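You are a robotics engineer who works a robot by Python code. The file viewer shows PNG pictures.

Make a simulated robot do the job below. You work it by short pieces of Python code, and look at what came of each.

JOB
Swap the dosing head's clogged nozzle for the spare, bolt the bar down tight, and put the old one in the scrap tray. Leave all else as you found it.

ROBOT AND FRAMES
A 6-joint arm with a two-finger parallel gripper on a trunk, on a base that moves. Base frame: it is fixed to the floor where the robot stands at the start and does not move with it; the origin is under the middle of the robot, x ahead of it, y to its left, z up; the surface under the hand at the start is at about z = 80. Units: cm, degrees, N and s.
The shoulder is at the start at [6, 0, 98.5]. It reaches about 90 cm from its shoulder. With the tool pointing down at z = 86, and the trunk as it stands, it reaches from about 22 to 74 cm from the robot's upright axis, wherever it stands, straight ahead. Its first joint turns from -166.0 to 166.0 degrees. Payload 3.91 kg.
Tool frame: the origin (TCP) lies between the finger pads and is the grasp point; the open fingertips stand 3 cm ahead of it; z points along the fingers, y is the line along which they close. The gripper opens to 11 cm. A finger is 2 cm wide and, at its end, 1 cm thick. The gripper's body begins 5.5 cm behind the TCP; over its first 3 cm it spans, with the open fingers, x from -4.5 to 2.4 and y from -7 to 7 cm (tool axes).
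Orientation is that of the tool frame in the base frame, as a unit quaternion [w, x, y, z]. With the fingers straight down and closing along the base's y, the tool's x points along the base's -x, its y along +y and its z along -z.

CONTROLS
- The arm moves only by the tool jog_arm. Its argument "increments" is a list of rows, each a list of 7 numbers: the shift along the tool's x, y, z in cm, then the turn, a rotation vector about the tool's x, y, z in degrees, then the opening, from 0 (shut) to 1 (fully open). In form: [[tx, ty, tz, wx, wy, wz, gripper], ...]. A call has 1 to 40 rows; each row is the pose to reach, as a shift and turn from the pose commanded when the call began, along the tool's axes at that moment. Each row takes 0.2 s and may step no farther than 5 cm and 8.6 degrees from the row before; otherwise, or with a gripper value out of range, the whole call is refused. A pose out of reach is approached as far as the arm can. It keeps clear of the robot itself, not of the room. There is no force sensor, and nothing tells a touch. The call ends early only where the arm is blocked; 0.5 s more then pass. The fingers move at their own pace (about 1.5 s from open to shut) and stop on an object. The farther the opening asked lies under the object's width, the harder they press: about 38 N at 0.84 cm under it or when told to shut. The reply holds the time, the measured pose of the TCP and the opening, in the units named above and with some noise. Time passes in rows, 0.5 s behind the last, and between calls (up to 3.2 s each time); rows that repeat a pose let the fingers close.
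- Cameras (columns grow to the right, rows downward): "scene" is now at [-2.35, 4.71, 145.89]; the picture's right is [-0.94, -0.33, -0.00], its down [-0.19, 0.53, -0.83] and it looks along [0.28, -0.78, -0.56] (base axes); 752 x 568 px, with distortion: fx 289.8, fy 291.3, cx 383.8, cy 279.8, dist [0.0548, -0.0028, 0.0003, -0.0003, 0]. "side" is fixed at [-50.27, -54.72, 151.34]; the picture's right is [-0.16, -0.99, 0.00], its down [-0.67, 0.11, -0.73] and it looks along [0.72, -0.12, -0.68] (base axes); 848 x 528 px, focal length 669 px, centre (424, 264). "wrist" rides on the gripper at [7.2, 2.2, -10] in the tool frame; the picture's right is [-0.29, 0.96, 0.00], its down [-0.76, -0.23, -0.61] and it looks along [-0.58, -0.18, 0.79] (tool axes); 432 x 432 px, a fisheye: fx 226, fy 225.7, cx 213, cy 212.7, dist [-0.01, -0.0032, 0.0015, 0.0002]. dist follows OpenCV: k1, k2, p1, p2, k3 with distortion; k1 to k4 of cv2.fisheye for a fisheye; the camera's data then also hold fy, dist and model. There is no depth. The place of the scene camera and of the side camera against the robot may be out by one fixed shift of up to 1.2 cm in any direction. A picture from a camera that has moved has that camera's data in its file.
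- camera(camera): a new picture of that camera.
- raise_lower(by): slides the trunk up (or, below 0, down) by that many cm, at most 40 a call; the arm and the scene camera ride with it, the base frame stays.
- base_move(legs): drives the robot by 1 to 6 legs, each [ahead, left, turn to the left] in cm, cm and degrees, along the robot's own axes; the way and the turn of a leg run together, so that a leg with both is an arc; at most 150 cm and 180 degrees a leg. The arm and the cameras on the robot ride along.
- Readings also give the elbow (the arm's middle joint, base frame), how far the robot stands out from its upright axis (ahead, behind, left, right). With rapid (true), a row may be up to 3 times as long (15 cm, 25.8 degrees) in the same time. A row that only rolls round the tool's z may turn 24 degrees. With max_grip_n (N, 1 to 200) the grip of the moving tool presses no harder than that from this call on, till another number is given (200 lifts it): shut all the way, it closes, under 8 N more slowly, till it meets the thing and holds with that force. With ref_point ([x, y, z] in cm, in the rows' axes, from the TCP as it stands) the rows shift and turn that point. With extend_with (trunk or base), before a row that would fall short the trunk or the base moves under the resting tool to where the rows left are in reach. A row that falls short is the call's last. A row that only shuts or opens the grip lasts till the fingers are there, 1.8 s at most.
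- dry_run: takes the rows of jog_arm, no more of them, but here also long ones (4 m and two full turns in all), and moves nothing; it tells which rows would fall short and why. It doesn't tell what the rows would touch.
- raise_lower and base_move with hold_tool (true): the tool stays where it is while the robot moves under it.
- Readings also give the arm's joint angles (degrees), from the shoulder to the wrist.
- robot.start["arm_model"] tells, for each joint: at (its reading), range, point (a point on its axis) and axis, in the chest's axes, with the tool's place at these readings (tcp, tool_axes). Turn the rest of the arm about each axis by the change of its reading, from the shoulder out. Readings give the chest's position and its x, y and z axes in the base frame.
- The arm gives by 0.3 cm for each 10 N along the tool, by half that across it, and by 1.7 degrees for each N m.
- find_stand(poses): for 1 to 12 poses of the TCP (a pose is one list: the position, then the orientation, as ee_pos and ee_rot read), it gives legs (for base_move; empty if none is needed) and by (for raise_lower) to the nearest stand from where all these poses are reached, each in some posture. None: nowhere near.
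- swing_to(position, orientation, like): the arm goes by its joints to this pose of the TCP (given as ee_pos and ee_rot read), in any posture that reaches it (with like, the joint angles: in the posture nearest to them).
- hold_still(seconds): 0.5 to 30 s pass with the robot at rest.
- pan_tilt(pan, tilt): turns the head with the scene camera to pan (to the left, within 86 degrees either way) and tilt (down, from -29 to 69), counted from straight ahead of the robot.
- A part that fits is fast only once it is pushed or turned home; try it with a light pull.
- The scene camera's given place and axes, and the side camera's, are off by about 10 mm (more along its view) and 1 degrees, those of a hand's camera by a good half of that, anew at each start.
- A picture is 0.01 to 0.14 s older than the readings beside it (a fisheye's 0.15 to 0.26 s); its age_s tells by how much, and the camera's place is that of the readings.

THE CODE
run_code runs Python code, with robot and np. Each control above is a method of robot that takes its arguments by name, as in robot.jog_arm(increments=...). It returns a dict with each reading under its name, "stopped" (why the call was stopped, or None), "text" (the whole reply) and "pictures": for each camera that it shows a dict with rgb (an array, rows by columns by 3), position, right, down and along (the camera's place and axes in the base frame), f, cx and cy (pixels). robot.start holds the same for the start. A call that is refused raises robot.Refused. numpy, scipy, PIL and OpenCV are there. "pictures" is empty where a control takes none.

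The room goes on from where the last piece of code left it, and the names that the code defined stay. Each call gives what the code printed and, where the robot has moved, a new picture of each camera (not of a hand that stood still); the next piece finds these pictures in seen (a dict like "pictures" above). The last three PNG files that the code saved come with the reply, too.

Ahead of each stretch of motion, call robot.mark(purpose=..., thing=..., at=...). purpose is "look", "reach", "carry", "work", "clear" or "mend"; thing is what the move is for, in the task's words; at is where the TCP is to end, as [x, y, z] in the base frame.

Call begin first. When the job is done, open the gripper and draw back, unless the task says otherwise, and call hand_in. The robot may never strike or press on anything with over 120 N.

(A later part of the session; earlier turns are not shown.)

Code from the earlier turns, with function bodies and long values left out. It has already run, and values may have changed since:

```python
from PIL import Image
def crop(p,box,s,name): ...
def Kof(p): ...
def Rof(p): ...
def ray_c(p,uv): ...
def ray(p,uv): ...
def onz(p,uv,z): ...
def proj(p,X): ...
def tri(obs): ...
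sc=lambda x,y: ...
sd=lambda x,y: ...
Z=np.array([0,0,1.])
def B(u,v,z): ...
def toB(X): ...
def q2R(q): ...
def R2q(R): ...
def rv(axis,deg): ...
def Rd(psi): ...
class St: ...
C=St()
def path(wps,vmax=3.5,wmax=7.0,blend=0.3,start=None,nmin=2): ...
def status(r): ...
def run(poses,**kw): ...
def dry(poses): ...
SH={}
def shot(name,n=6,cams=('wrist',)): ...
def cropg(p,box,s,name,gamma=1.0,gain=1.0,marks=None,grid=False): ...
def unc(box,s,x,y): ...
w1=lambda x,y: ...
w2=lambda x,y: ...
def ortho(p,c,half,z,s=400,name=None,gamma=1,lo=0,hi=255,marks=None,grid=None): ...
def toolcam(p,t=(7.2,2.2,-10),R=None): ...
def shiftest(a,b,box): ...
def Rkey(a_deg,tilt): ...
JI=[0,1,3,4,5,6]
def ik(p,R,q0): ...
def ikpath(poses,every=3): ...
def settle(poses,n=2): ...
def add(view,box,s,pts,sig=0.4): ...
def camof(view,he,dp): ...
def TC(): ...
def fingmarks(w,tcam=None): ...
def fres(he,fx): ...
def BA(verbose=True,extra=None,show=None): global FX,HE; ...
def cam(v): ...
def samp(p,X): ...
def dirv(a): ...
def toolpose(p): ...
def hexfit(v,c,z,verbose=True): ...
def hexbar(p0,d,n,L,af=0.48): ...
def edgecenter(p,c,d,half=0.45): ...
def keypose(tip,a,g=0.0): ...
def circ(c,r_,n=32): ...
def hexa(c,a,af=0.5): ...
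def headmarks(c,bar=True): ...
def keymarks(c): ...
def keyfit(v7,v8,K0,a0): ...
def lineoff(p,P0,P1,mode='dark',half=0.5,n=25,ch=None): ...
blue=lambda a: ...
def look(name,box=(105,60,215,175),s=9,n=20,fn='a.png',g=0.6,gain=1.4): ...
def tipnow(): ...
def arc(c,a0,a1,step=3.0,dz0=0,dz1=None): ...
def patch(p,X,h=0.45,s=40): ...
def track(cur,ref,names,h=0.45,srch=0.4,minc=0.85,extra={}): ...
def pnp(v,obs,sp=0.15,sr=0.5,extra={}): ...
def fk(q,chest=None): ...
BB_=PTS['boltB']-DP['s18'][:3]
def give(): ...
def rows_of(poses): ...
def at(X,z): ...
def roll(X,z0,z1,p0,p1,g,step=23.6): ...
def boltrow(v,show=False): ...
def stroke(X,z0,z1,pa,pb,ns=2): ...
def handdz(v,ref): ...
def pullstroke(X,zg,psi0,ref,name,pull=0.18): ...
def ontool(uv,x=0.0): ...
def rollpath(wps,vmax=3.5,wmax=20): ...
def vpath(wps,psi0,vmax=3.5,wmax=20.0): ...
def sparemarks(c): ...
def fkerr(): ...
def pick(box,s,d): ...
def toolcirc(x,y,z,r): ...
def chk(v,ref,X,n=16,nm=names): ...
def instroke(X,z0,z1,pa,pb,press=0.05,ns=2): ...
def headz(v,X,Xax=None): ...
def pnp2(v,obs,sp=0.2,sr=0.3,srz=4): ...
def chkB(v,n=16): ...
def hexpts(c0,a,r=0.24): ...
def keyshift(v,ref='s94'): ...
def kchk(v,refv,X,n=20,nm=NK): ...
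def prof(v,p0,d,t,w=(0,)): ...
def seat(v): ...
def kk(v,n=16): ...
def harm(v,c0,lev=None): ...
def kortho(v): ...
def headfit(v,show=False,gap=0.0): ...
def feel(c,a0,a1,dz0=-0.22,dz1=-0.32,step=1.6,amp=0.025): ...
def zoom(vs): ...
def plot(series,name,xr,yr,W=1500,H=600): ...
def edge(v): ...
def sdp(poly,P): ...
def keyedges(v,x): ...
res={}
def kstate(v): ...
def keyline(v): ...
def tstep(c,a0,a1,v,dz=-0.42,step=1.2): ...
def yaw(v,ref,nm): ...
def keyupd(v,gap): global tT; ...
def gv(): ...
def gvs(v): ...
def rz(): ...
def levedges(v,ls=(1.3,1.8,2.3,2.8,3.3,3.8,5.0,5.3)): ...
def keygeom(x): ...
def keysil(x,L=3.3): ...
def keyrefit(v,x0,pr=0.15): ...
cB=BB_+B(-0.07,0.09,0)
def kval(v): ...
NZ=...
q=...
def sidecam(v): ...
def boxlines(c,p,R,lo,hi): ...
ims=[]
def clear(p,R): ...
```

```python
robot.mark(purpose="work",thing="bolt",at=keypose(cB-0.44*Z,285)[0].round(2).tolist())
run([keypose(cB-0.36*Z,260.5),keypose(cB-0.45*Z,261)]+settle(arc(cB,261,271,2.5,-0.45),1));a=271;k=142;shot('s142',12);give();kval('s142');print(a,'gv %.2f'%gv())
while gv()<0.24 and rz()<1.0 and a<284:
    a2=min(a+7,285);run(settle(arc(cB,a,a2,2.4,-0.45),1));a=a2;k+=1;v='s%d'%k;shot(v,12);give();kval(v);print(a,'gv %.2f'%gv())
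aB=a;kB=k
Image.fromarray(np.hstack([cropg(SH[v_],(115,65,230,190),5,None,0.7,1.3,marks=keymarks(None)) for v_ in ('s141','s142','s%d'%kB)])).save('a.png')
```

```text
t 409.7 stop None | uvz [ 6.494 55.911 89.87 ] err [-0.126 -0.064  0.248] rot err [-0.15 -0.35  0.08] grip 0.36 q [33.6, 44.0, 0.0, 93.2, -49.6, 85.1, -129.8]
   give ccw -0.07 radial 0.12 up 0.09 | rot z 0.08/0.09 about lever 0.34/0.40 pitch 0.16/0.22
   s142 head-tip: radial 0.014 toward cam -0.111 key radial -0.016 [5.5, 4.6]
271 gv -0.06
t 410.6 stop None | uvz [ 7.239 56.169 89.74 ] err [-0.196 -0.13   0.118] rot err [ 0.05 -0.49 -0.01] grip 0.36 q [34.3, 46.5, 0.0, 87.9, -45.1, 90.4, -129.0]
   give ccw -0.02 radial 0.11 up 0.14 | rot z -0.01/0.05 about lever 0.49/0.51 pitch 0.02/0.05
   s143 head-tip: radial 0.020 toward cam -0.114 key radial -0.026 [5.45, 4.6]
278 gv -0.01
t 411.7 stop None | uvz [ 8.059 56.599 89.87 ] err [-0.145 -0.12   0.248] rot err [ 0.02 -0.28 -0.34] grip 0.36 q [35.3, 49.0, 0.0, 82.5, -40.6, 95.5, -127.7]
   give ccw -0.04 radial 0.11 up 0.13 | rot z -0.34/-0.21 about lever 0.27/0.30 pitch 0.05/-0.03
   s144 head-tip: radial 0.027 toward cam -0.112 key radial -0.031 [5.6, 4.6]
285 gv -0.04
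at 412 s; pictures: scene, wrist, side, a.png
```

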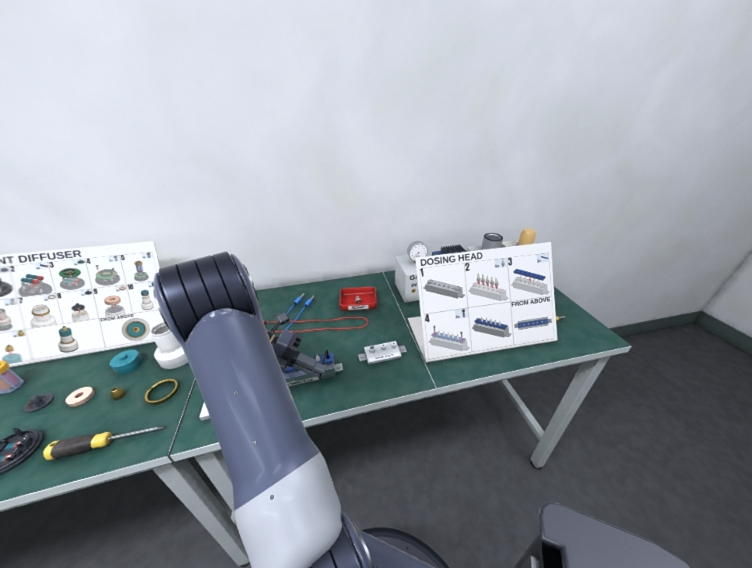

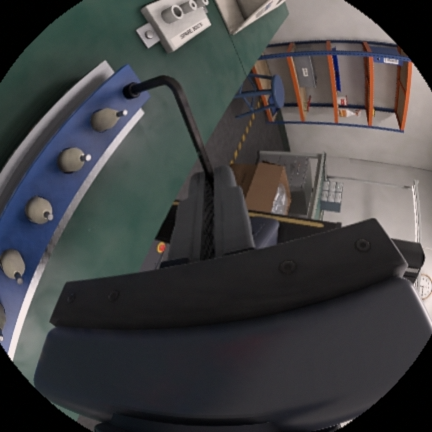

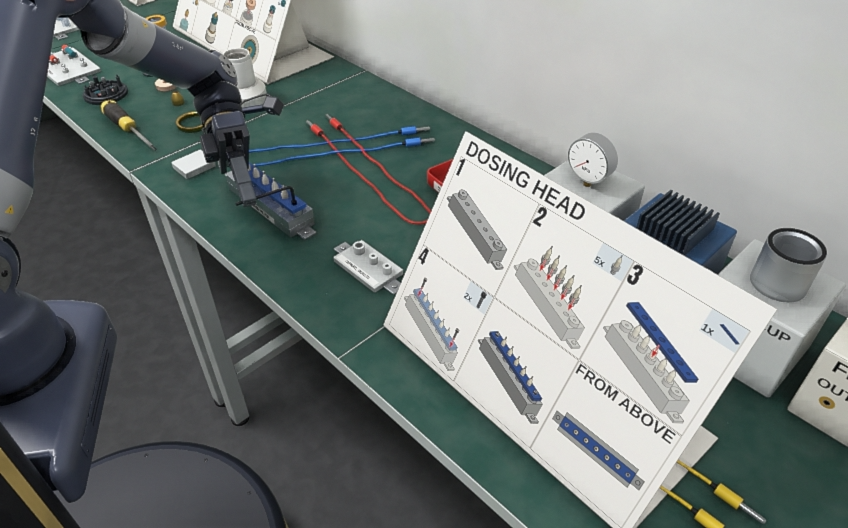

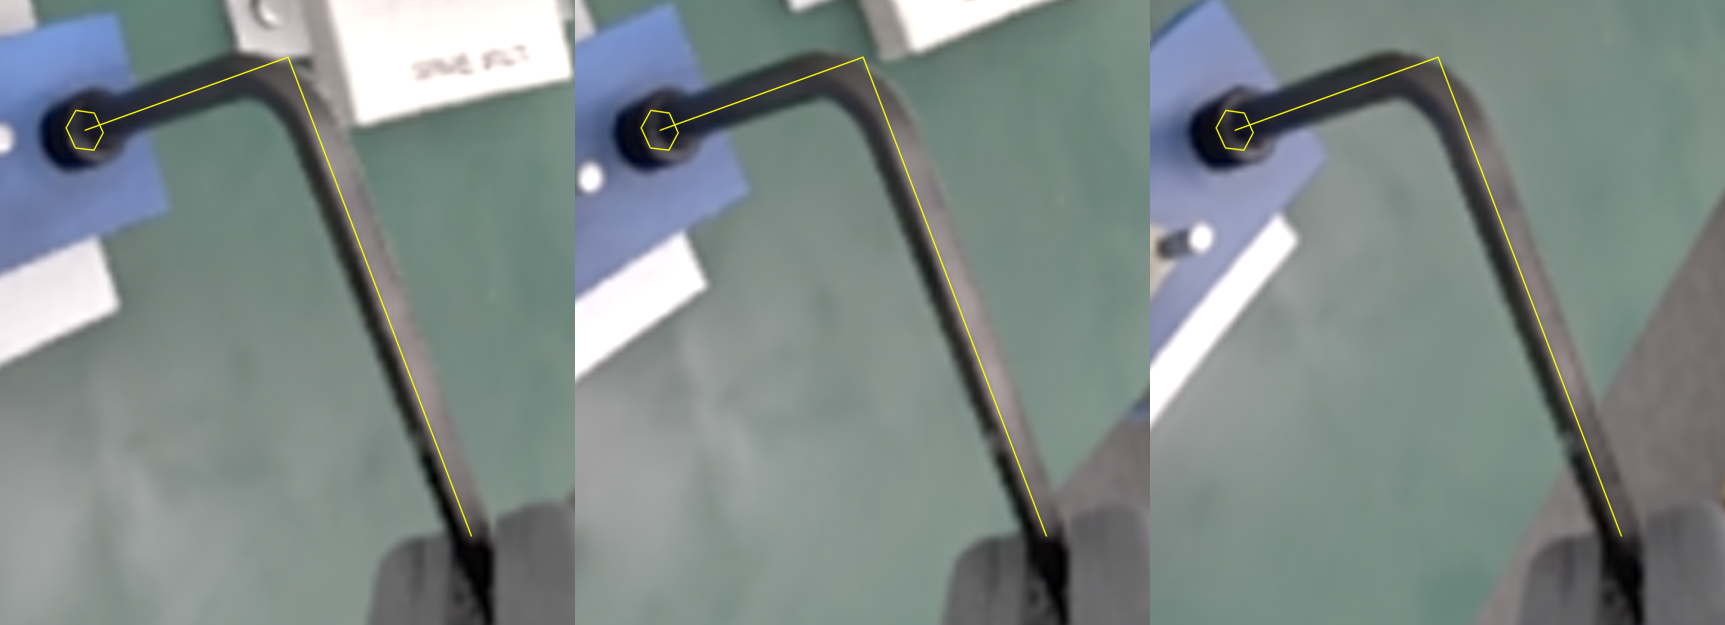

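```python
def reset(c,a_end,v,prev):
    a0=a_end-68
    robot.mark(purpose="work",thing="bolt",at=keypose(c+1.2*Z,a0)[0].round(2).tolist())
    ps=[keypose(c+d*Z,a_end+da) for d,da in ((-0.38,-2.5),(-0.3,-5.5),(-0.05,-6.5),(0.3,-7),(0.7,-10))]+arc(c,a_end-10,a0+3.5,7.0,0.9,1.2)+[keypose(c+1.2*Z,a0)]
    run(settle(ps,2));tipnow();shot(v,24)
    res[v]=keyrefit(v,res[prev][0][:4],pr=0.04);S=keyupd(v,BB_[2]+0.03);print(toB(S-BB_))
    Image.fromarray(np.hstack([cropg(SH[v_],(108,68,200,130),10,None,0.7,1.4,marks=[np.r_[p,p[:1]] for p in keysil(res[v_][0])[:2]]+list(res[v_][1])) for v_ in (prev,v)])).save('a.png');return S
S=reset(cB,285,'s145','s137')
```

```text
t 414.9 stop None | uvz [ 0.064 57.074 91.22 ] err [-0.115  0.093 -0.052] rot err [ 0.11 -0.08  0.1 ] grip 0.36 q [46.2, 26.2, 0.0, 124.8, -107.7, 45.7, -125.8]
   fk tip-cmd [0.14 0.01 0.08] rot [ 0.01 -0.17  0.2 ]
s145 roll 1.5 thy 5.8 dx 0.066 dz 0.080 bias -0.20 med 0.11 n 39
tip change [ 0.012  0.011 -0.   ] cmd tip [ 4.392 62.811 86.766]
socket (commanded frame) [ 4.38  62.669 85.587]
[-0.076 -0.04   0.029]
at 415 s; pictures: scene, wrist, side, a.png
```

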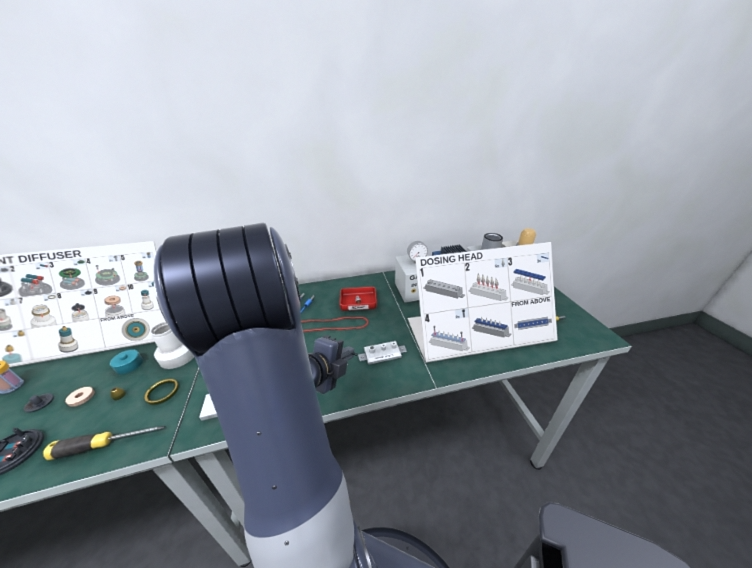

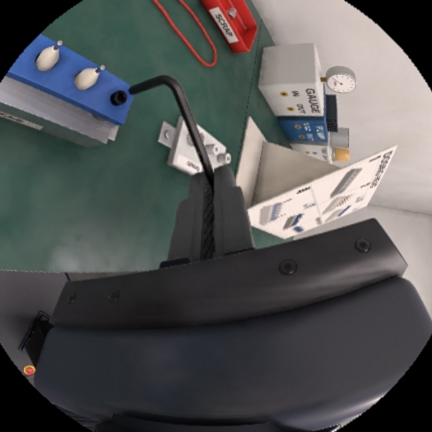

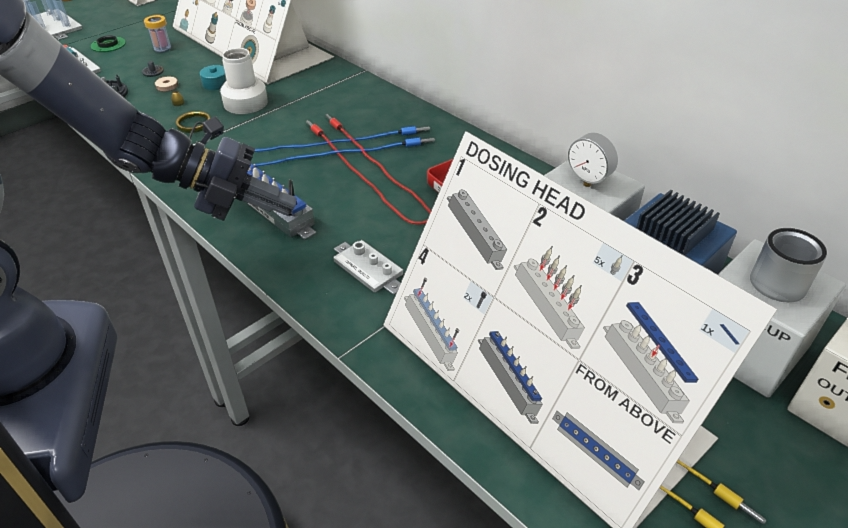

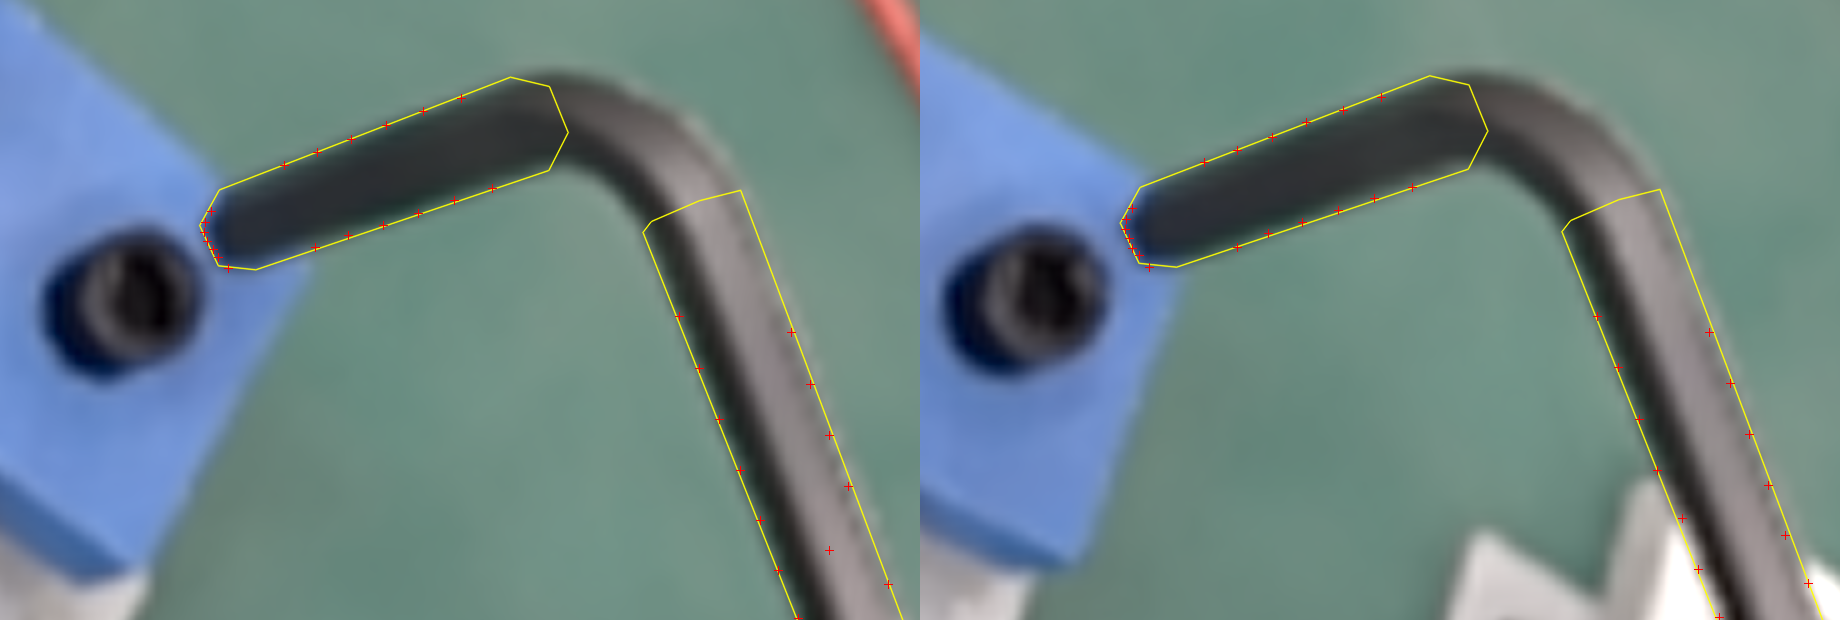

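```python
cB2=BB_+B(-0.06,0.04,0)
def insert(c,a0,v):
    ps=[keypose(c+d*Z,a0+da) for d,da in ((0.8,-1),(0.35,-2),(0.1,-2.5),(-0.05,-2),(-0.15,-1),(-0.22,0),(-0.27,1))]
    run(settle(ps,2));shot(v,16);tipnow();give();kval(v)
insert(cB2,217,'s146');zoom(['s138','s146','s141'])
```

```text
t 416.8 stop None | uvz [ 0.111 57.058 89.83 ] err [-0.174  0.195  0.013] rot err [ 0.2  -0.01 -0.02] grip 0.36 q [45.6, 29.0, 0.0, 124.5, -107.6, 47.0, -123.3]
   fk tip-cmd [0.07 0.01 0.14] rot [ 0.09 -0.15 -0.01]
   give ccw -0.03 radial -0.08 up -0.00 | rot z -0.02/-0.01 about lever -0.15/0.02 pitch -0.13/-0.18
   s146 head-tip: radial 0.042 toward cam -0.174 key radial -0.003 [5.6, 4.7]
at 417 s; pictures: scene, wrist, side, a.png
```

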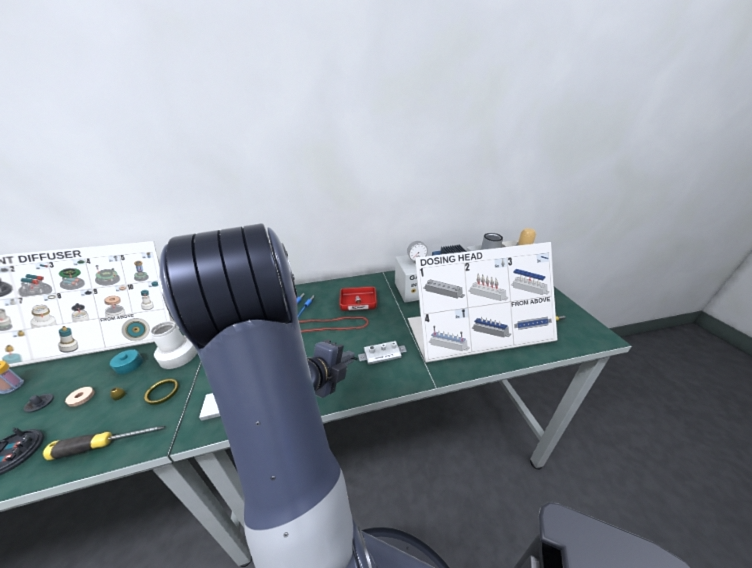

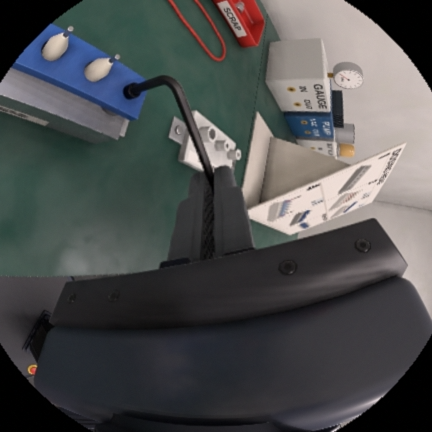

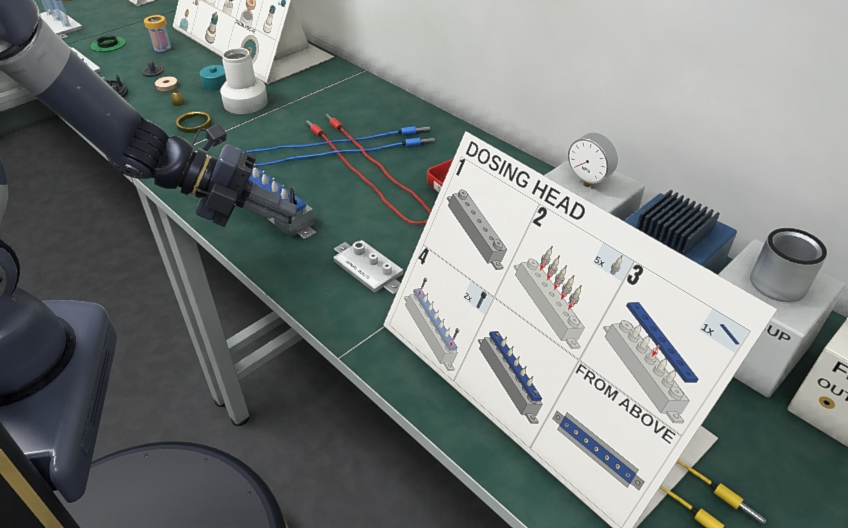

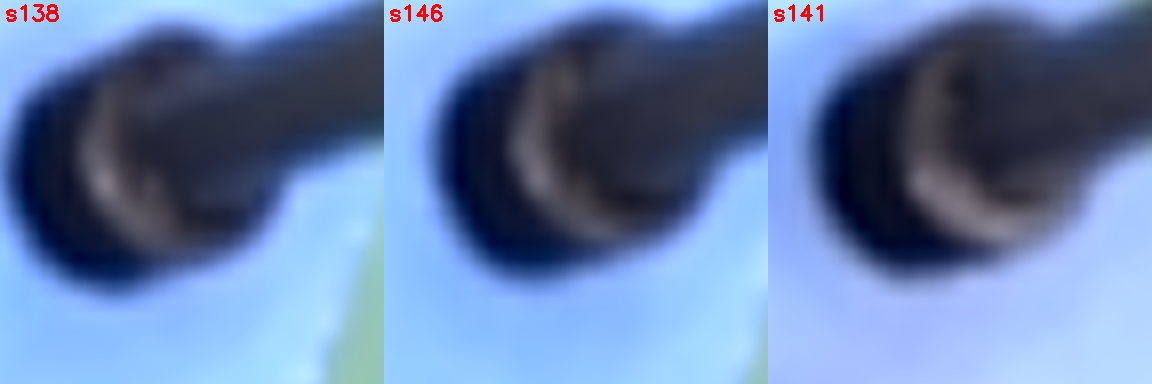

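```python
cB=BB_+B(-0.07,0.03,0)
robot.mark(purpose="work",thing="bolt",at=keypose(cB-0.44*Z,285)[0].round(2).tolist())
run([keypose(cB2-0.37*Z,218.5),keypose(cB-0.45*Z,220)]+settle(arc(cB,220,250,3.0,-0.45),1));a=250;k=147;shot('s147',12);give();kval('s147');print(a,'gv %.2f'%gv())
while gv()<0.2 and rz()<1.0 and a<284:
    a2=min(a+7,285);run(settle(arc(cB,a,a2,2.4,-0.45),1));a=a2;k+=1;v='s%d'%k;shot(v,12);give();kval(v);print(a,'gv %.2f'%gv())
aB=a;kB=k
Image.fromarray(np.hstack([cropg(SH[v_],(115,65,230,190),5,None,0.7,1.3,marks=keymarks(None)) for v_ in ('s146','s147','s%d'%kB)])).save('a.png')
```

```text
t 419.7 stop None | uvz [ 3.748 55.687 89.75 ] err [-0.272  0.117  0.113] rot err [-0.4  -0.38  0.34] grip 0.39 q [34.3, 36.9, 0.0, 108.0, -66.3, 69.3, -130.8]
   give ccw 0.05 radial 0.01 up 0.12 | rot z 0.34/0.36 about lever 0.49/0.50 pitch 0.24/0.19
   s147 head-tip: radial 0.017 toward cam -0.085 key radial -0.016 [5.9, 4.9]
250 gv 0.06
t 420.8 stop None | uvz [ 4.701 55.553 89.68 ] err [-0.195 -0.025  0.043] rot err [-0.16 -0.48  0.16] grip 0.39 q [33.6, 39.2, 0.0, 103.1, -59.8, 74.6, -131.2]
   give ccw -0.03 radial -0.00 up 0.08 | rot z 0.16/0.23 about lever 0.51/0.39 pitch 0.04/0.04
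   s148 head-tip: radial 0.011 toward cam -0.116 key radial -0.023 [5.65, 4.8]
257 gv -0.03
t 422.0 stop None | uvz [ 5.442 55.711 89.57 ] err [-0.323  0.017 -0.067] rot err [-0.16 -0.56  0.05] grip 0.39 q [33.5, 41.6, 0.0, 98.4, -54.5, 79.8, -130.5]
   give ccw 0.05 radial 0.12 up 0.01 | rot z 0.05/0.11 about lever 0.57/0.65 pitch 0.10/0.16
   s149 head-tip: radial 0.010 toward cam -0.085 key radial -0.025 [5.7, 4.9]
264 gv 0.06
t 422.8 stop None | uvz [ 6.311 55.895 89.78 ] err [-0.303 -0.019  0.143] rot err [-0.18 -0.5   0.41] grip 0.39 q [33.8, 43.7, 0.0, 93.6, -49.7, 84.5, -130.0]
   give ccw 0.08 radial 0.10 up 0.05 | rot z 0.41/0.50 about lever 0.49/0.39 pitch 0.19/0.29
   s150 head-tip: radial 0.004 toward cam -0.073 key radial -0.024 [5.75, 4.8]
271 gv 0.09
t 423.8 stop None | uvz [ 7.082 56.255 89.77 ] err [-0.346  0.019  0.133] rot err [ 0.02 -0.46  0.39] grip 0.39 q [34.5, 46.2, 0.0, 88.3, -45.1, 89.8, -129.2]
   give ccw 0.13 radial 0.08 up 0.08 | rot z 0.39/0.38 about lever 0.46/0.45 pitch 0.04/0.10
   s151 head-tip: radial 0.004 toward cam -0.047 key radial -0.026 [5.85, 4.85]
278 gv 0.14
t 424.7 stop None | uvz [ 7.922 56.517 89.86 ] err [-0.276 -0.139  0.223] rot err [ 0.1  -0.32  0.32] grip 0.39 q [35.3, 48.7, 0.0, 83.1, -40.8, 94.9, -127.8]
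   give ccw 0.07 radial 0.13 up 0.07 | rot z 0.32/0.40 about lever 0.34/0.47 pitch -0.02/0.03
   s152 head-tip: radial 0.008 toward cam -0.034 key radial -0.025 [5.85, 4.9]
285 gv 0.08
at 425 s; pictures: scene, wrist, side, a.png
```

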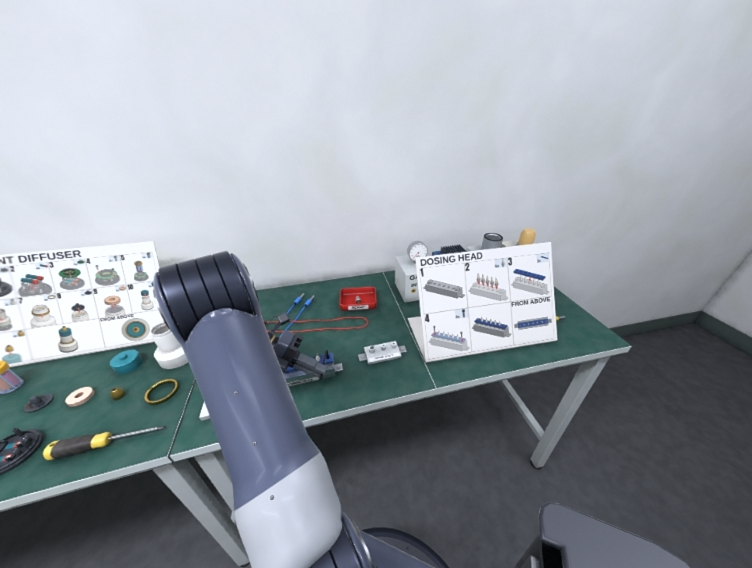

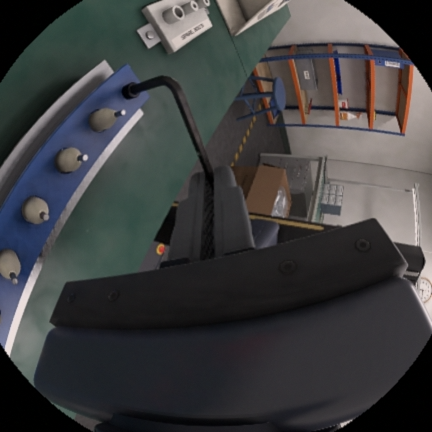

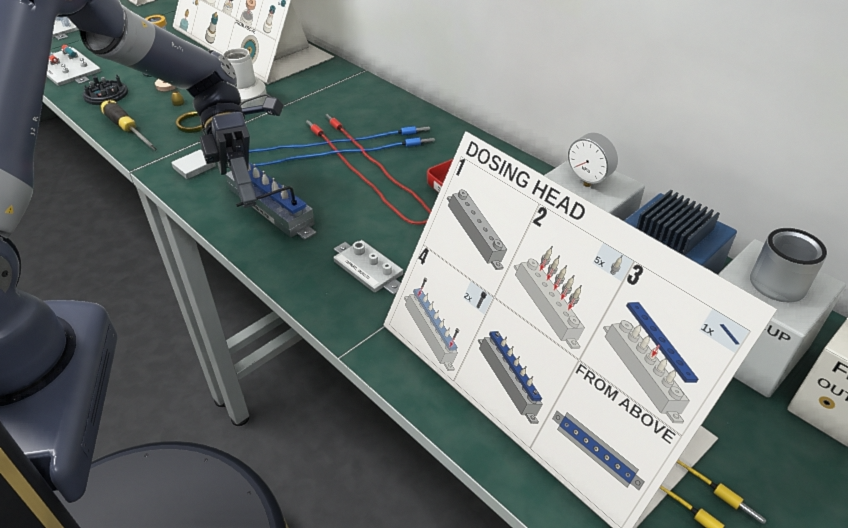

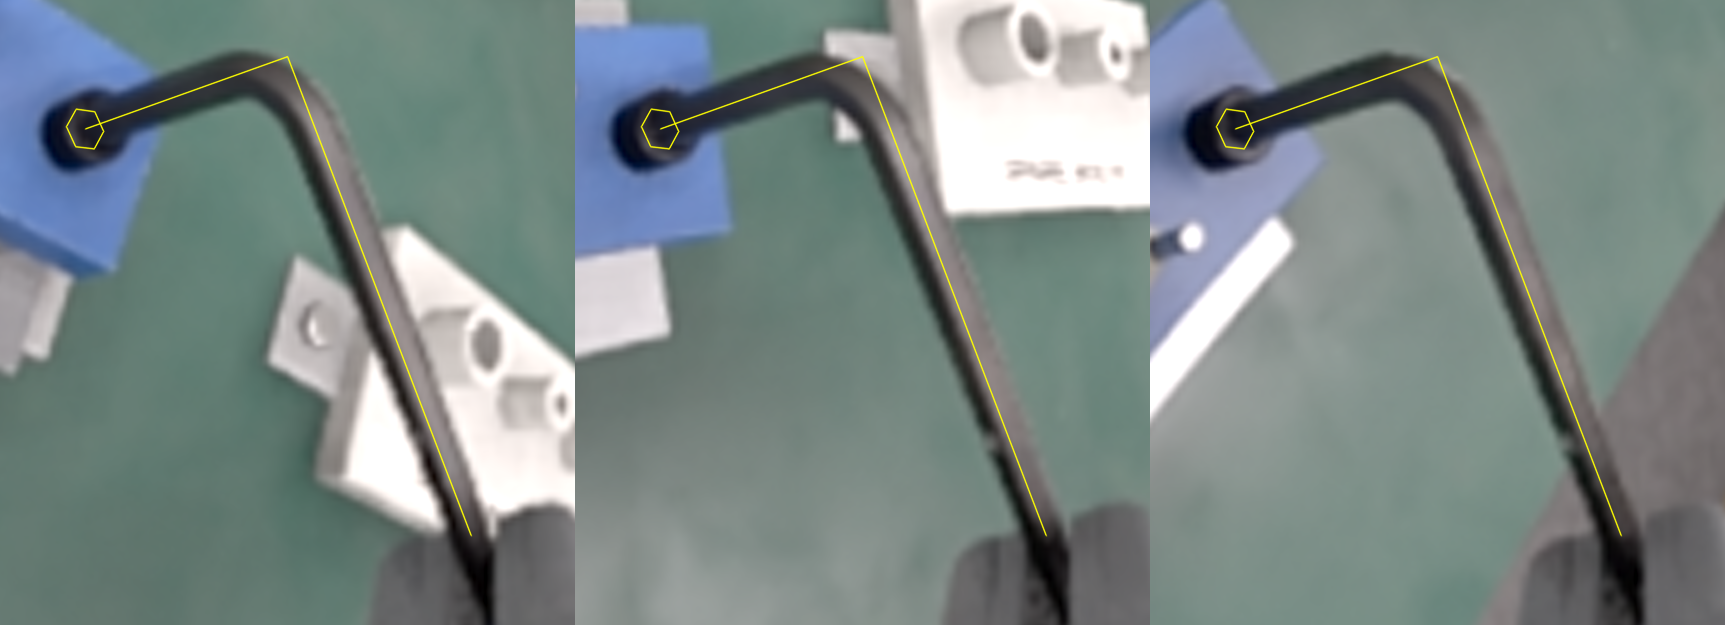

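```python
S=reset(cB,285,'s153','s145')
```

```text
t 428.0 stop None | uvz [ 0.042 57.035 91.29 ] err [-0.131  0.11   0.003] rot err [0.17 0.08 0.22] grip 0.39 q [46.3, 25.8, 0.0, 124.7, -106.7, 45.2, -126.9]
   fk tip-cmd [ 0.11 -0.02  0.12] rot [ 0.11 -0.07  0.15]
s153 roll 2.0 thy 6.8 dx 0.072 dz 0.097 bias -0.19 med 0.10 n 39
tip change [ 0.025  0.016 -0.077] cmd tip [ 4.445 62.714 86.809]
socket (commanded frame) [ 4.358 62.749 85.588]
[-0.098  0.041  0.03 ]
at 428 s; pictures: scene, wrist, side, a.png
```

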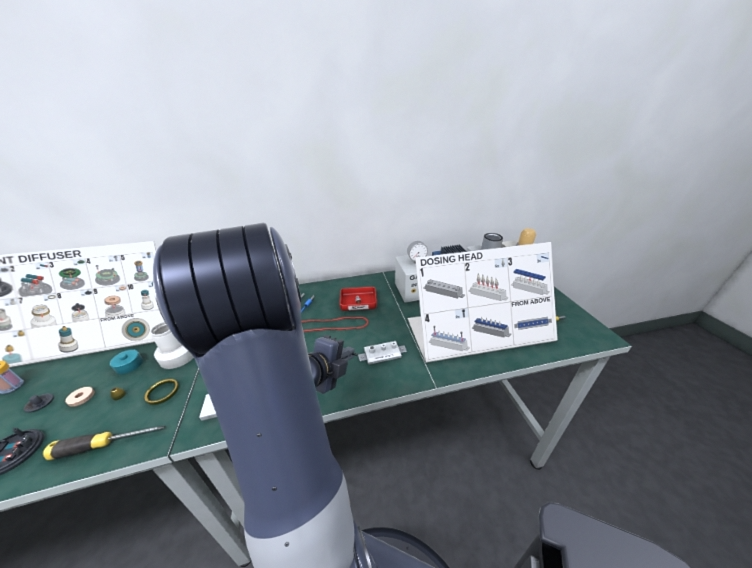

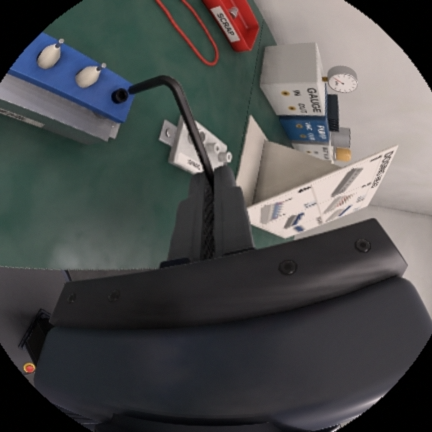

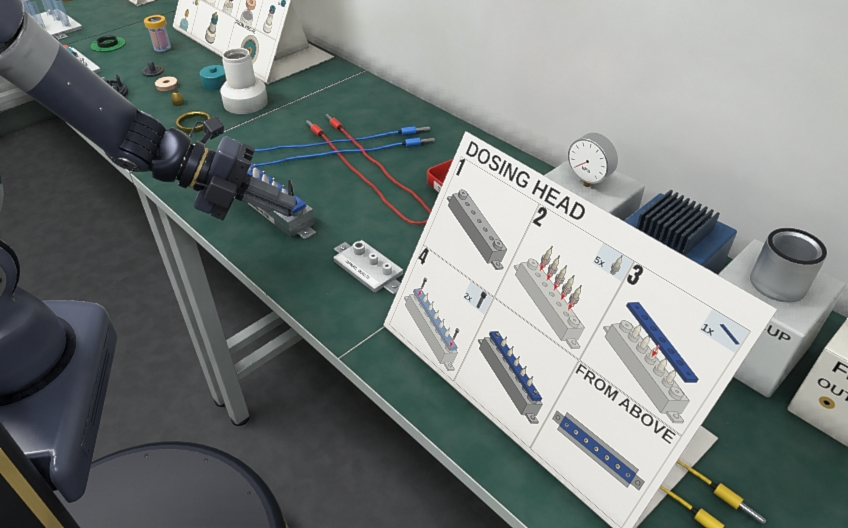

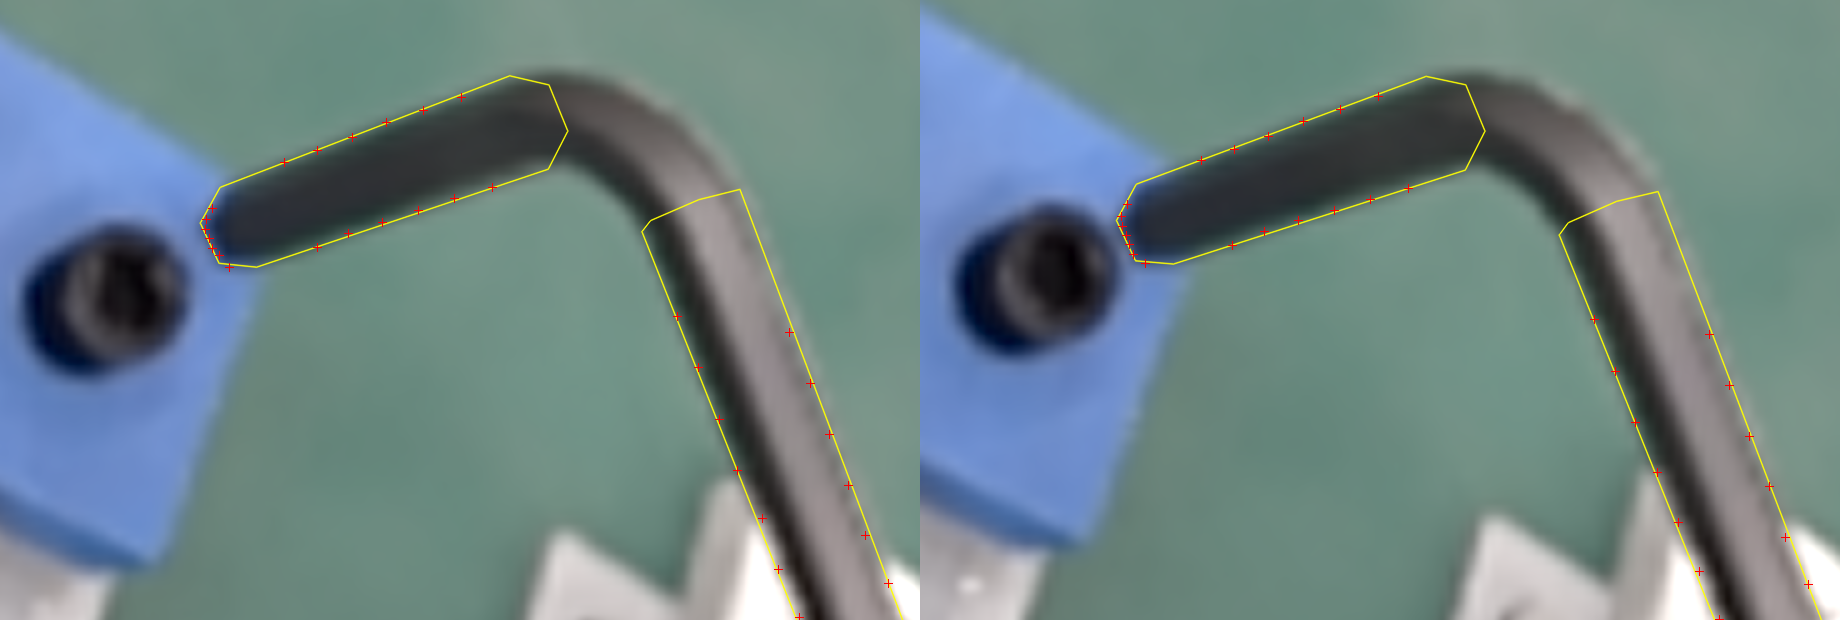

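```python
cB2=BB_+B(-0.07,0.05,0)
insert(cB2,214.5,'s154');zoom(['s138','s146','s154'])
```

```text
t 429.9 stop None | uvz [-0.016 57.067 89.93 ] err [-0.07  -0.011  0.086] rot err [-0.26 -0.09 -0.02] grip 0.4 q [46.8, 28.7, 0.0, 124.8, -110.2, 45.7, -123.2]
   fk tip-cmd [0.06 0.03 0.17] rot [-0.29 -0.13 -0.06]
   give ccw -0.04 radial -0.06 up -0.01 | rot z -0.02/-0.06 about lever 0.26/0.31 pitch 0.08/0.06
   s154 head-tip: radial 0.033 toward cam -0.162 key radial -0.004 [5.4, 4.6]
at 430 s; pictures: scene, wrist, side, a.png
```

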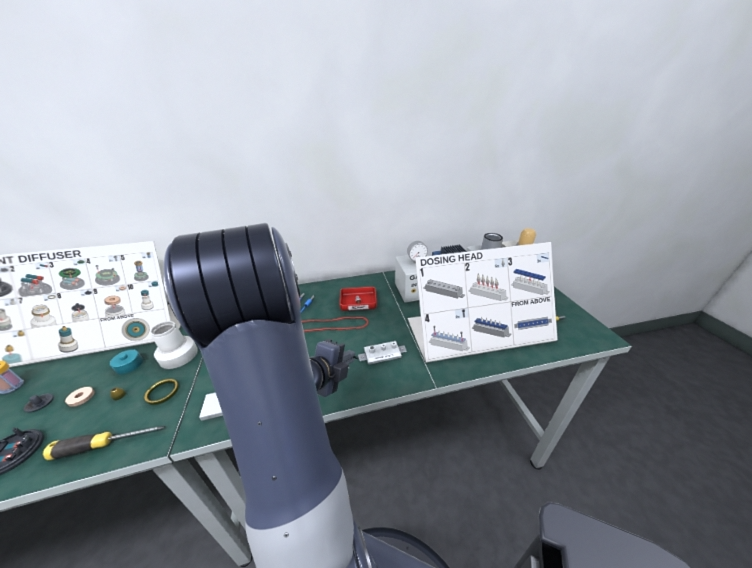

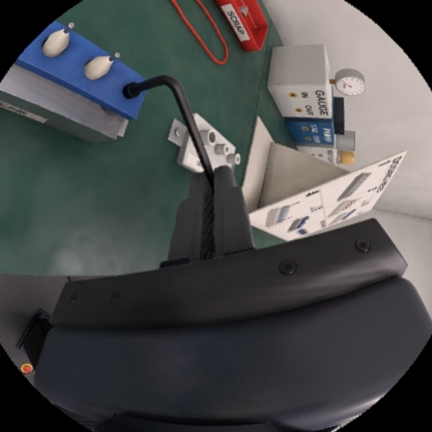

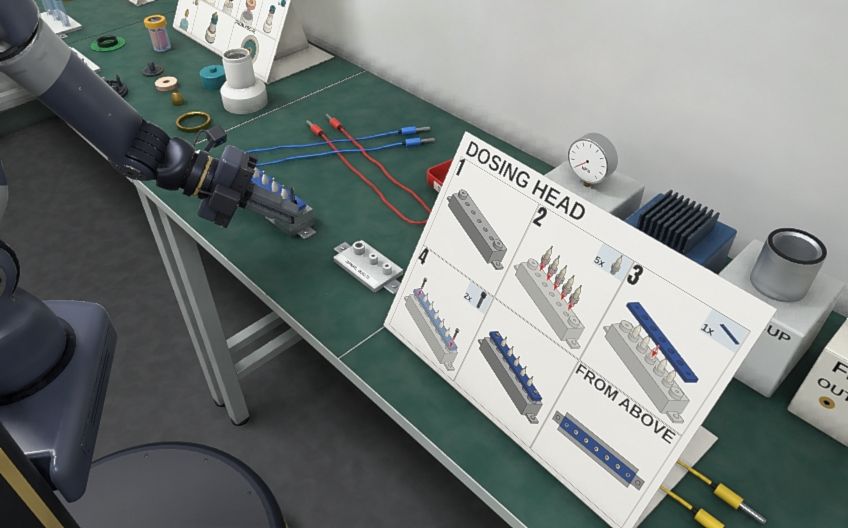

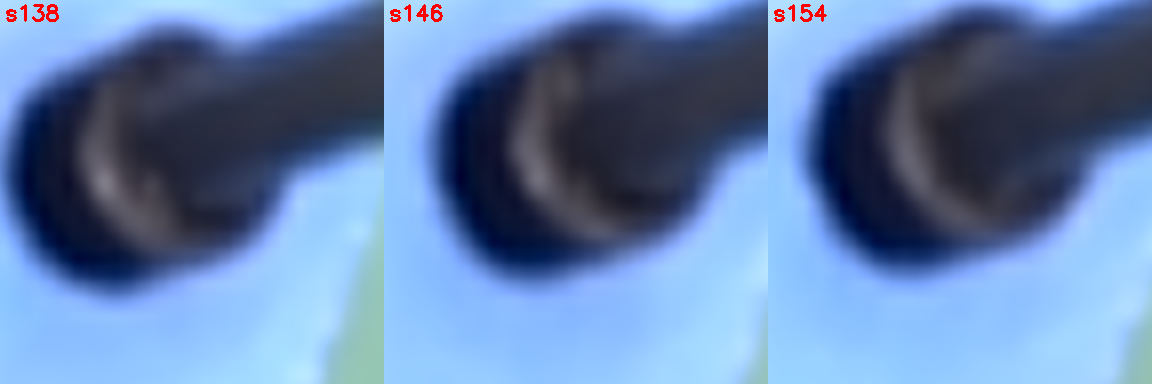

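```python
robot.mark(purpose="work",thing="bolt",at=keypose(cB-0.44*Z,262)[0].round(2).tolist())
run([keypose(cB2-0.37*Z,216),keypose(cB-0.45*Z,217.5)]+settle(arc(cB,217.5,229,2.4,-0.45),1));a=229;k=155;shot('s155',12);give();kval('s155');print(a,'gv %.2f'%gv())
while gv()<0.26 and rz()<1.1 and a<284:
    a2=min(a+(6 if gv()<0.16 else 4),285);run(settle(arc(cB,a,a2,2.0,-0.45),1));a=a2;k+=1;v='s%d'%k;shot(v,12);give();kval(v);print(a,'gv %.2f'%gv())
aB=a;kB=k
Image.fromarray(np.hstack([cropg(SH[v_],(110,65,230,190),5,None,0.7,1.3,marks=keymarks(None)) for v_ in ('s154','s%d'%(kB-1),'s%d'%kB)])).save('a.png')
```

```text
t 431.6 stop None | uvz [ 1.336 56.213 89.8  ] err [-0.164  0.009  0.136] rot err [-0.28 -0.4   0.3 ] grip 0.4 q [39.9, 31.4, 0.0, 119.5, -89.1, 54.7, -128.6]
   give ccw 0.03 radial 0.03 up 0.09 | rot z 0.30/0.31 about lever 0.49/0.54 pitch -0.05/-0.11
   s155 head-tip: radial 0.008 toward cam -0.112 key radial 0.011 [5.6, 4.6]
229 gv 0.05
t 432.5 stop None | uvz [ 2.038 56.004 89.83 ] err [-0.161  0.066  0.166] rot err [-0.35 -0.37  0.34] grip 0.4 q [37.7, 32.8, 0.0, 116.4, -81.3, 58.9, -130.0]
   give ccw 0.05 radial 0.01 up 0.13 | rot z 0.34/0.38 about lever 0.51/0.64 pitch 0.08/0.05
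   s156 head-tip: radial 0.007 toward cam -0.100 key radial 0.002 [5.55, 5.0]
235 gv 0.07
t 433.4 stop None | uvz [ 2.677 55.885 89.85 ] err [-0.244  0.138  0.186] rot err [-0.1  -0.38  0.29] grip 0.4 q [36.1, 34.5, 0.0, 112.8, -74.1, 63.2, -131.5]
   give ccw 0.08 radial -0.01 up 0.07 | rot z 0.29/0.41 about lever 0.38/0.51 pitch -0.10/-0.22
   s157 head-tip: radial 0.006 toward cam -0.054 key radial -0.004 [5.8, 5.1]
241 gv 0.09
t 434.3 stop None | uvz [ 3.307 55.711 89.75 ] err [-0.353  0.079  0.086] rot err [-0.07 -0.52  0.48] grip 0.4 q [35.0, 36.2, 0.0, 109.2, -68.0, 67.6, -132.0]
   give ccw 0.12 radial 0.06 up 0.08 | rot z 0.48/0.38 about lever 0.51/0.59 pitch -0.14/-0.19
   s158 head-tip: radial 0.009 toward cam -0.041 key radial -0.005 [5.9, 5.1]
247 gv 0.14
t 435.3 stop None | uvz [ 3.869 55.722 89.84 ] err [-0.537  0.127  0.176] rot err [ 0.44 -1.02  0.96] grip 0.4 q [34.4, 38.1, 0.0, 105.4, -63.1, 72.1, -132.7]
   give ccw 0.30 radial 0.03 up 0.14 | rot z 0.96/0.97 about lever 0.85/1.00 pitch -0.72/-0.73
   s159 head-tip: radial -0.018 toward cam 0.151 key radial 0.011 [7.4, 5.9]
253 gv 0.33
at 435 s; pictures: scene, wrist, side, a.png
```

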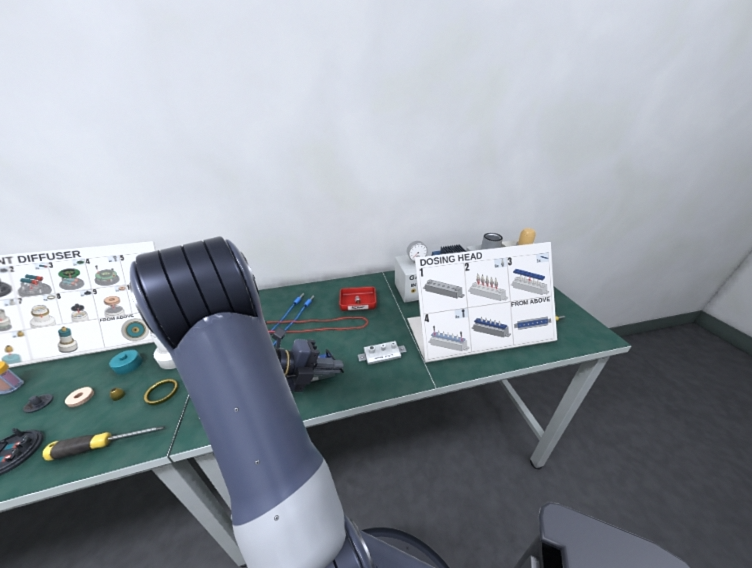

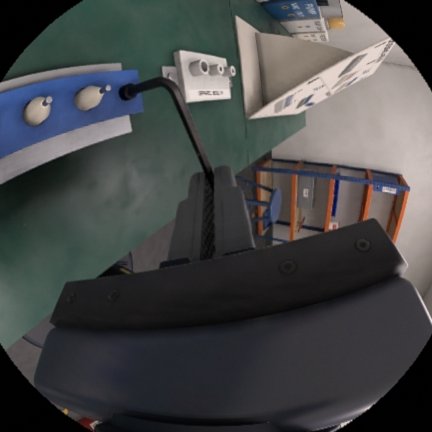

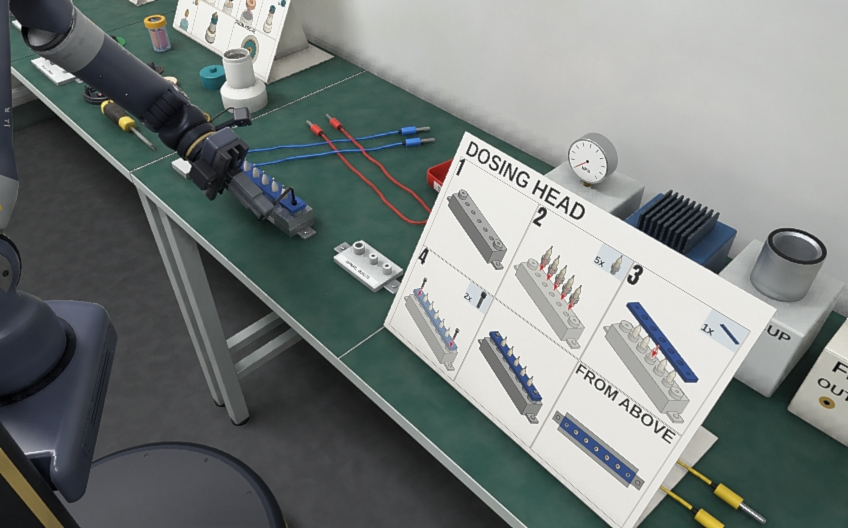

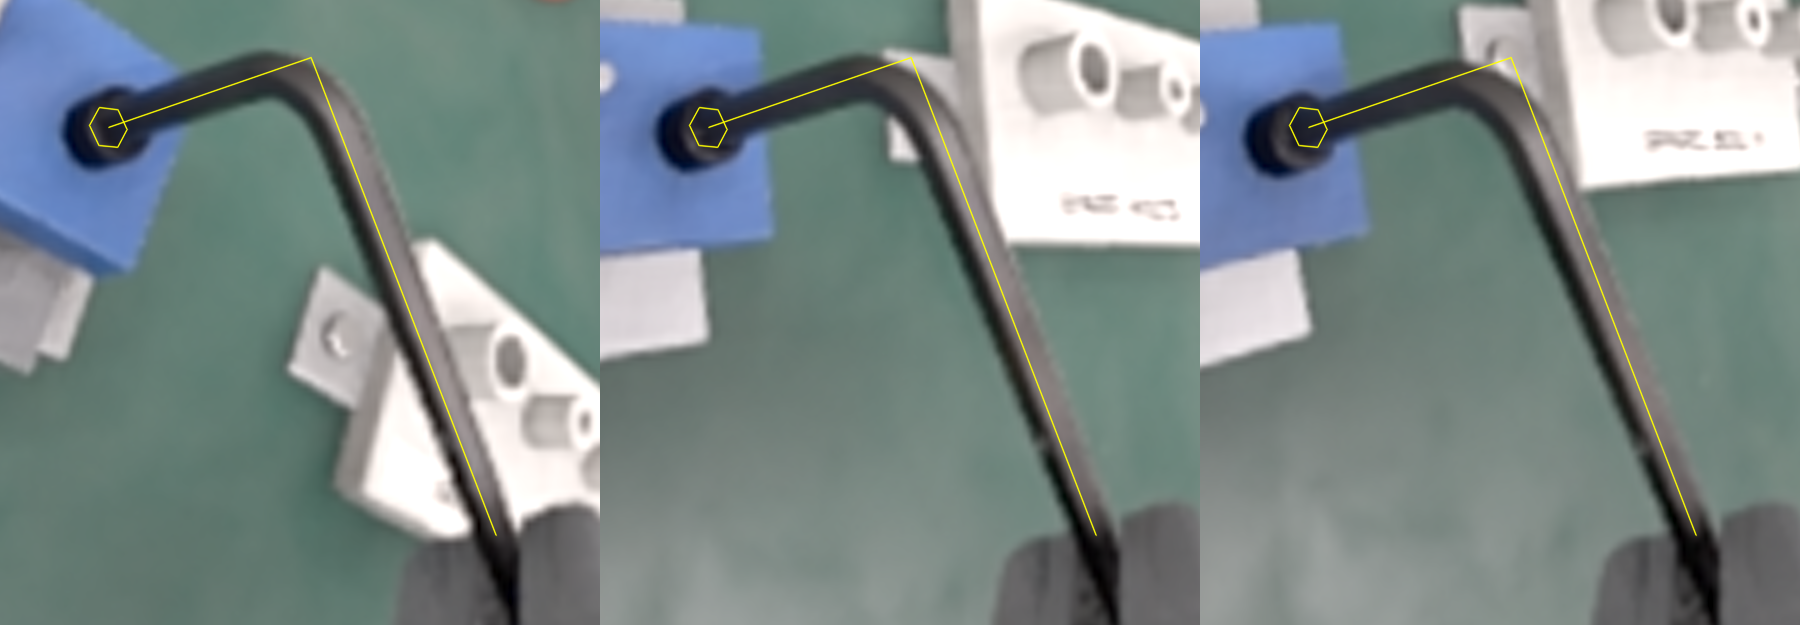

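```python
run(settle(arc(cB,253,256.5,1.2,-0.45),1));shot('s160',12);give();print('gv %.2f'%gv())
Image.fromarray(np.hstack([cropg(SH[v_],(110,65,230,190),5,None,0.7,1.3,marks=keymarks(None)) for v_ in ('s159','s160')])).save('a.png')
```

```text
t 436.2 stop None | uvz [ 3.939 55.903 89.76 ] err [-0.904  0.293  0.096] rot err [ 0.74 -0.98  1.48] grip 0.41 q [34.5, 39.1, 0.0, 103.3, -60.7, 74.2, -133.1]
   give ccw 0.57 radial -0.00 up 0.13 | rot z 1.48/1.55 about lever 0.78/0.99 pitch -0.94/-0.96
gv 0.60
at 436 s; pictures: scene, wrist, side, a.png
```

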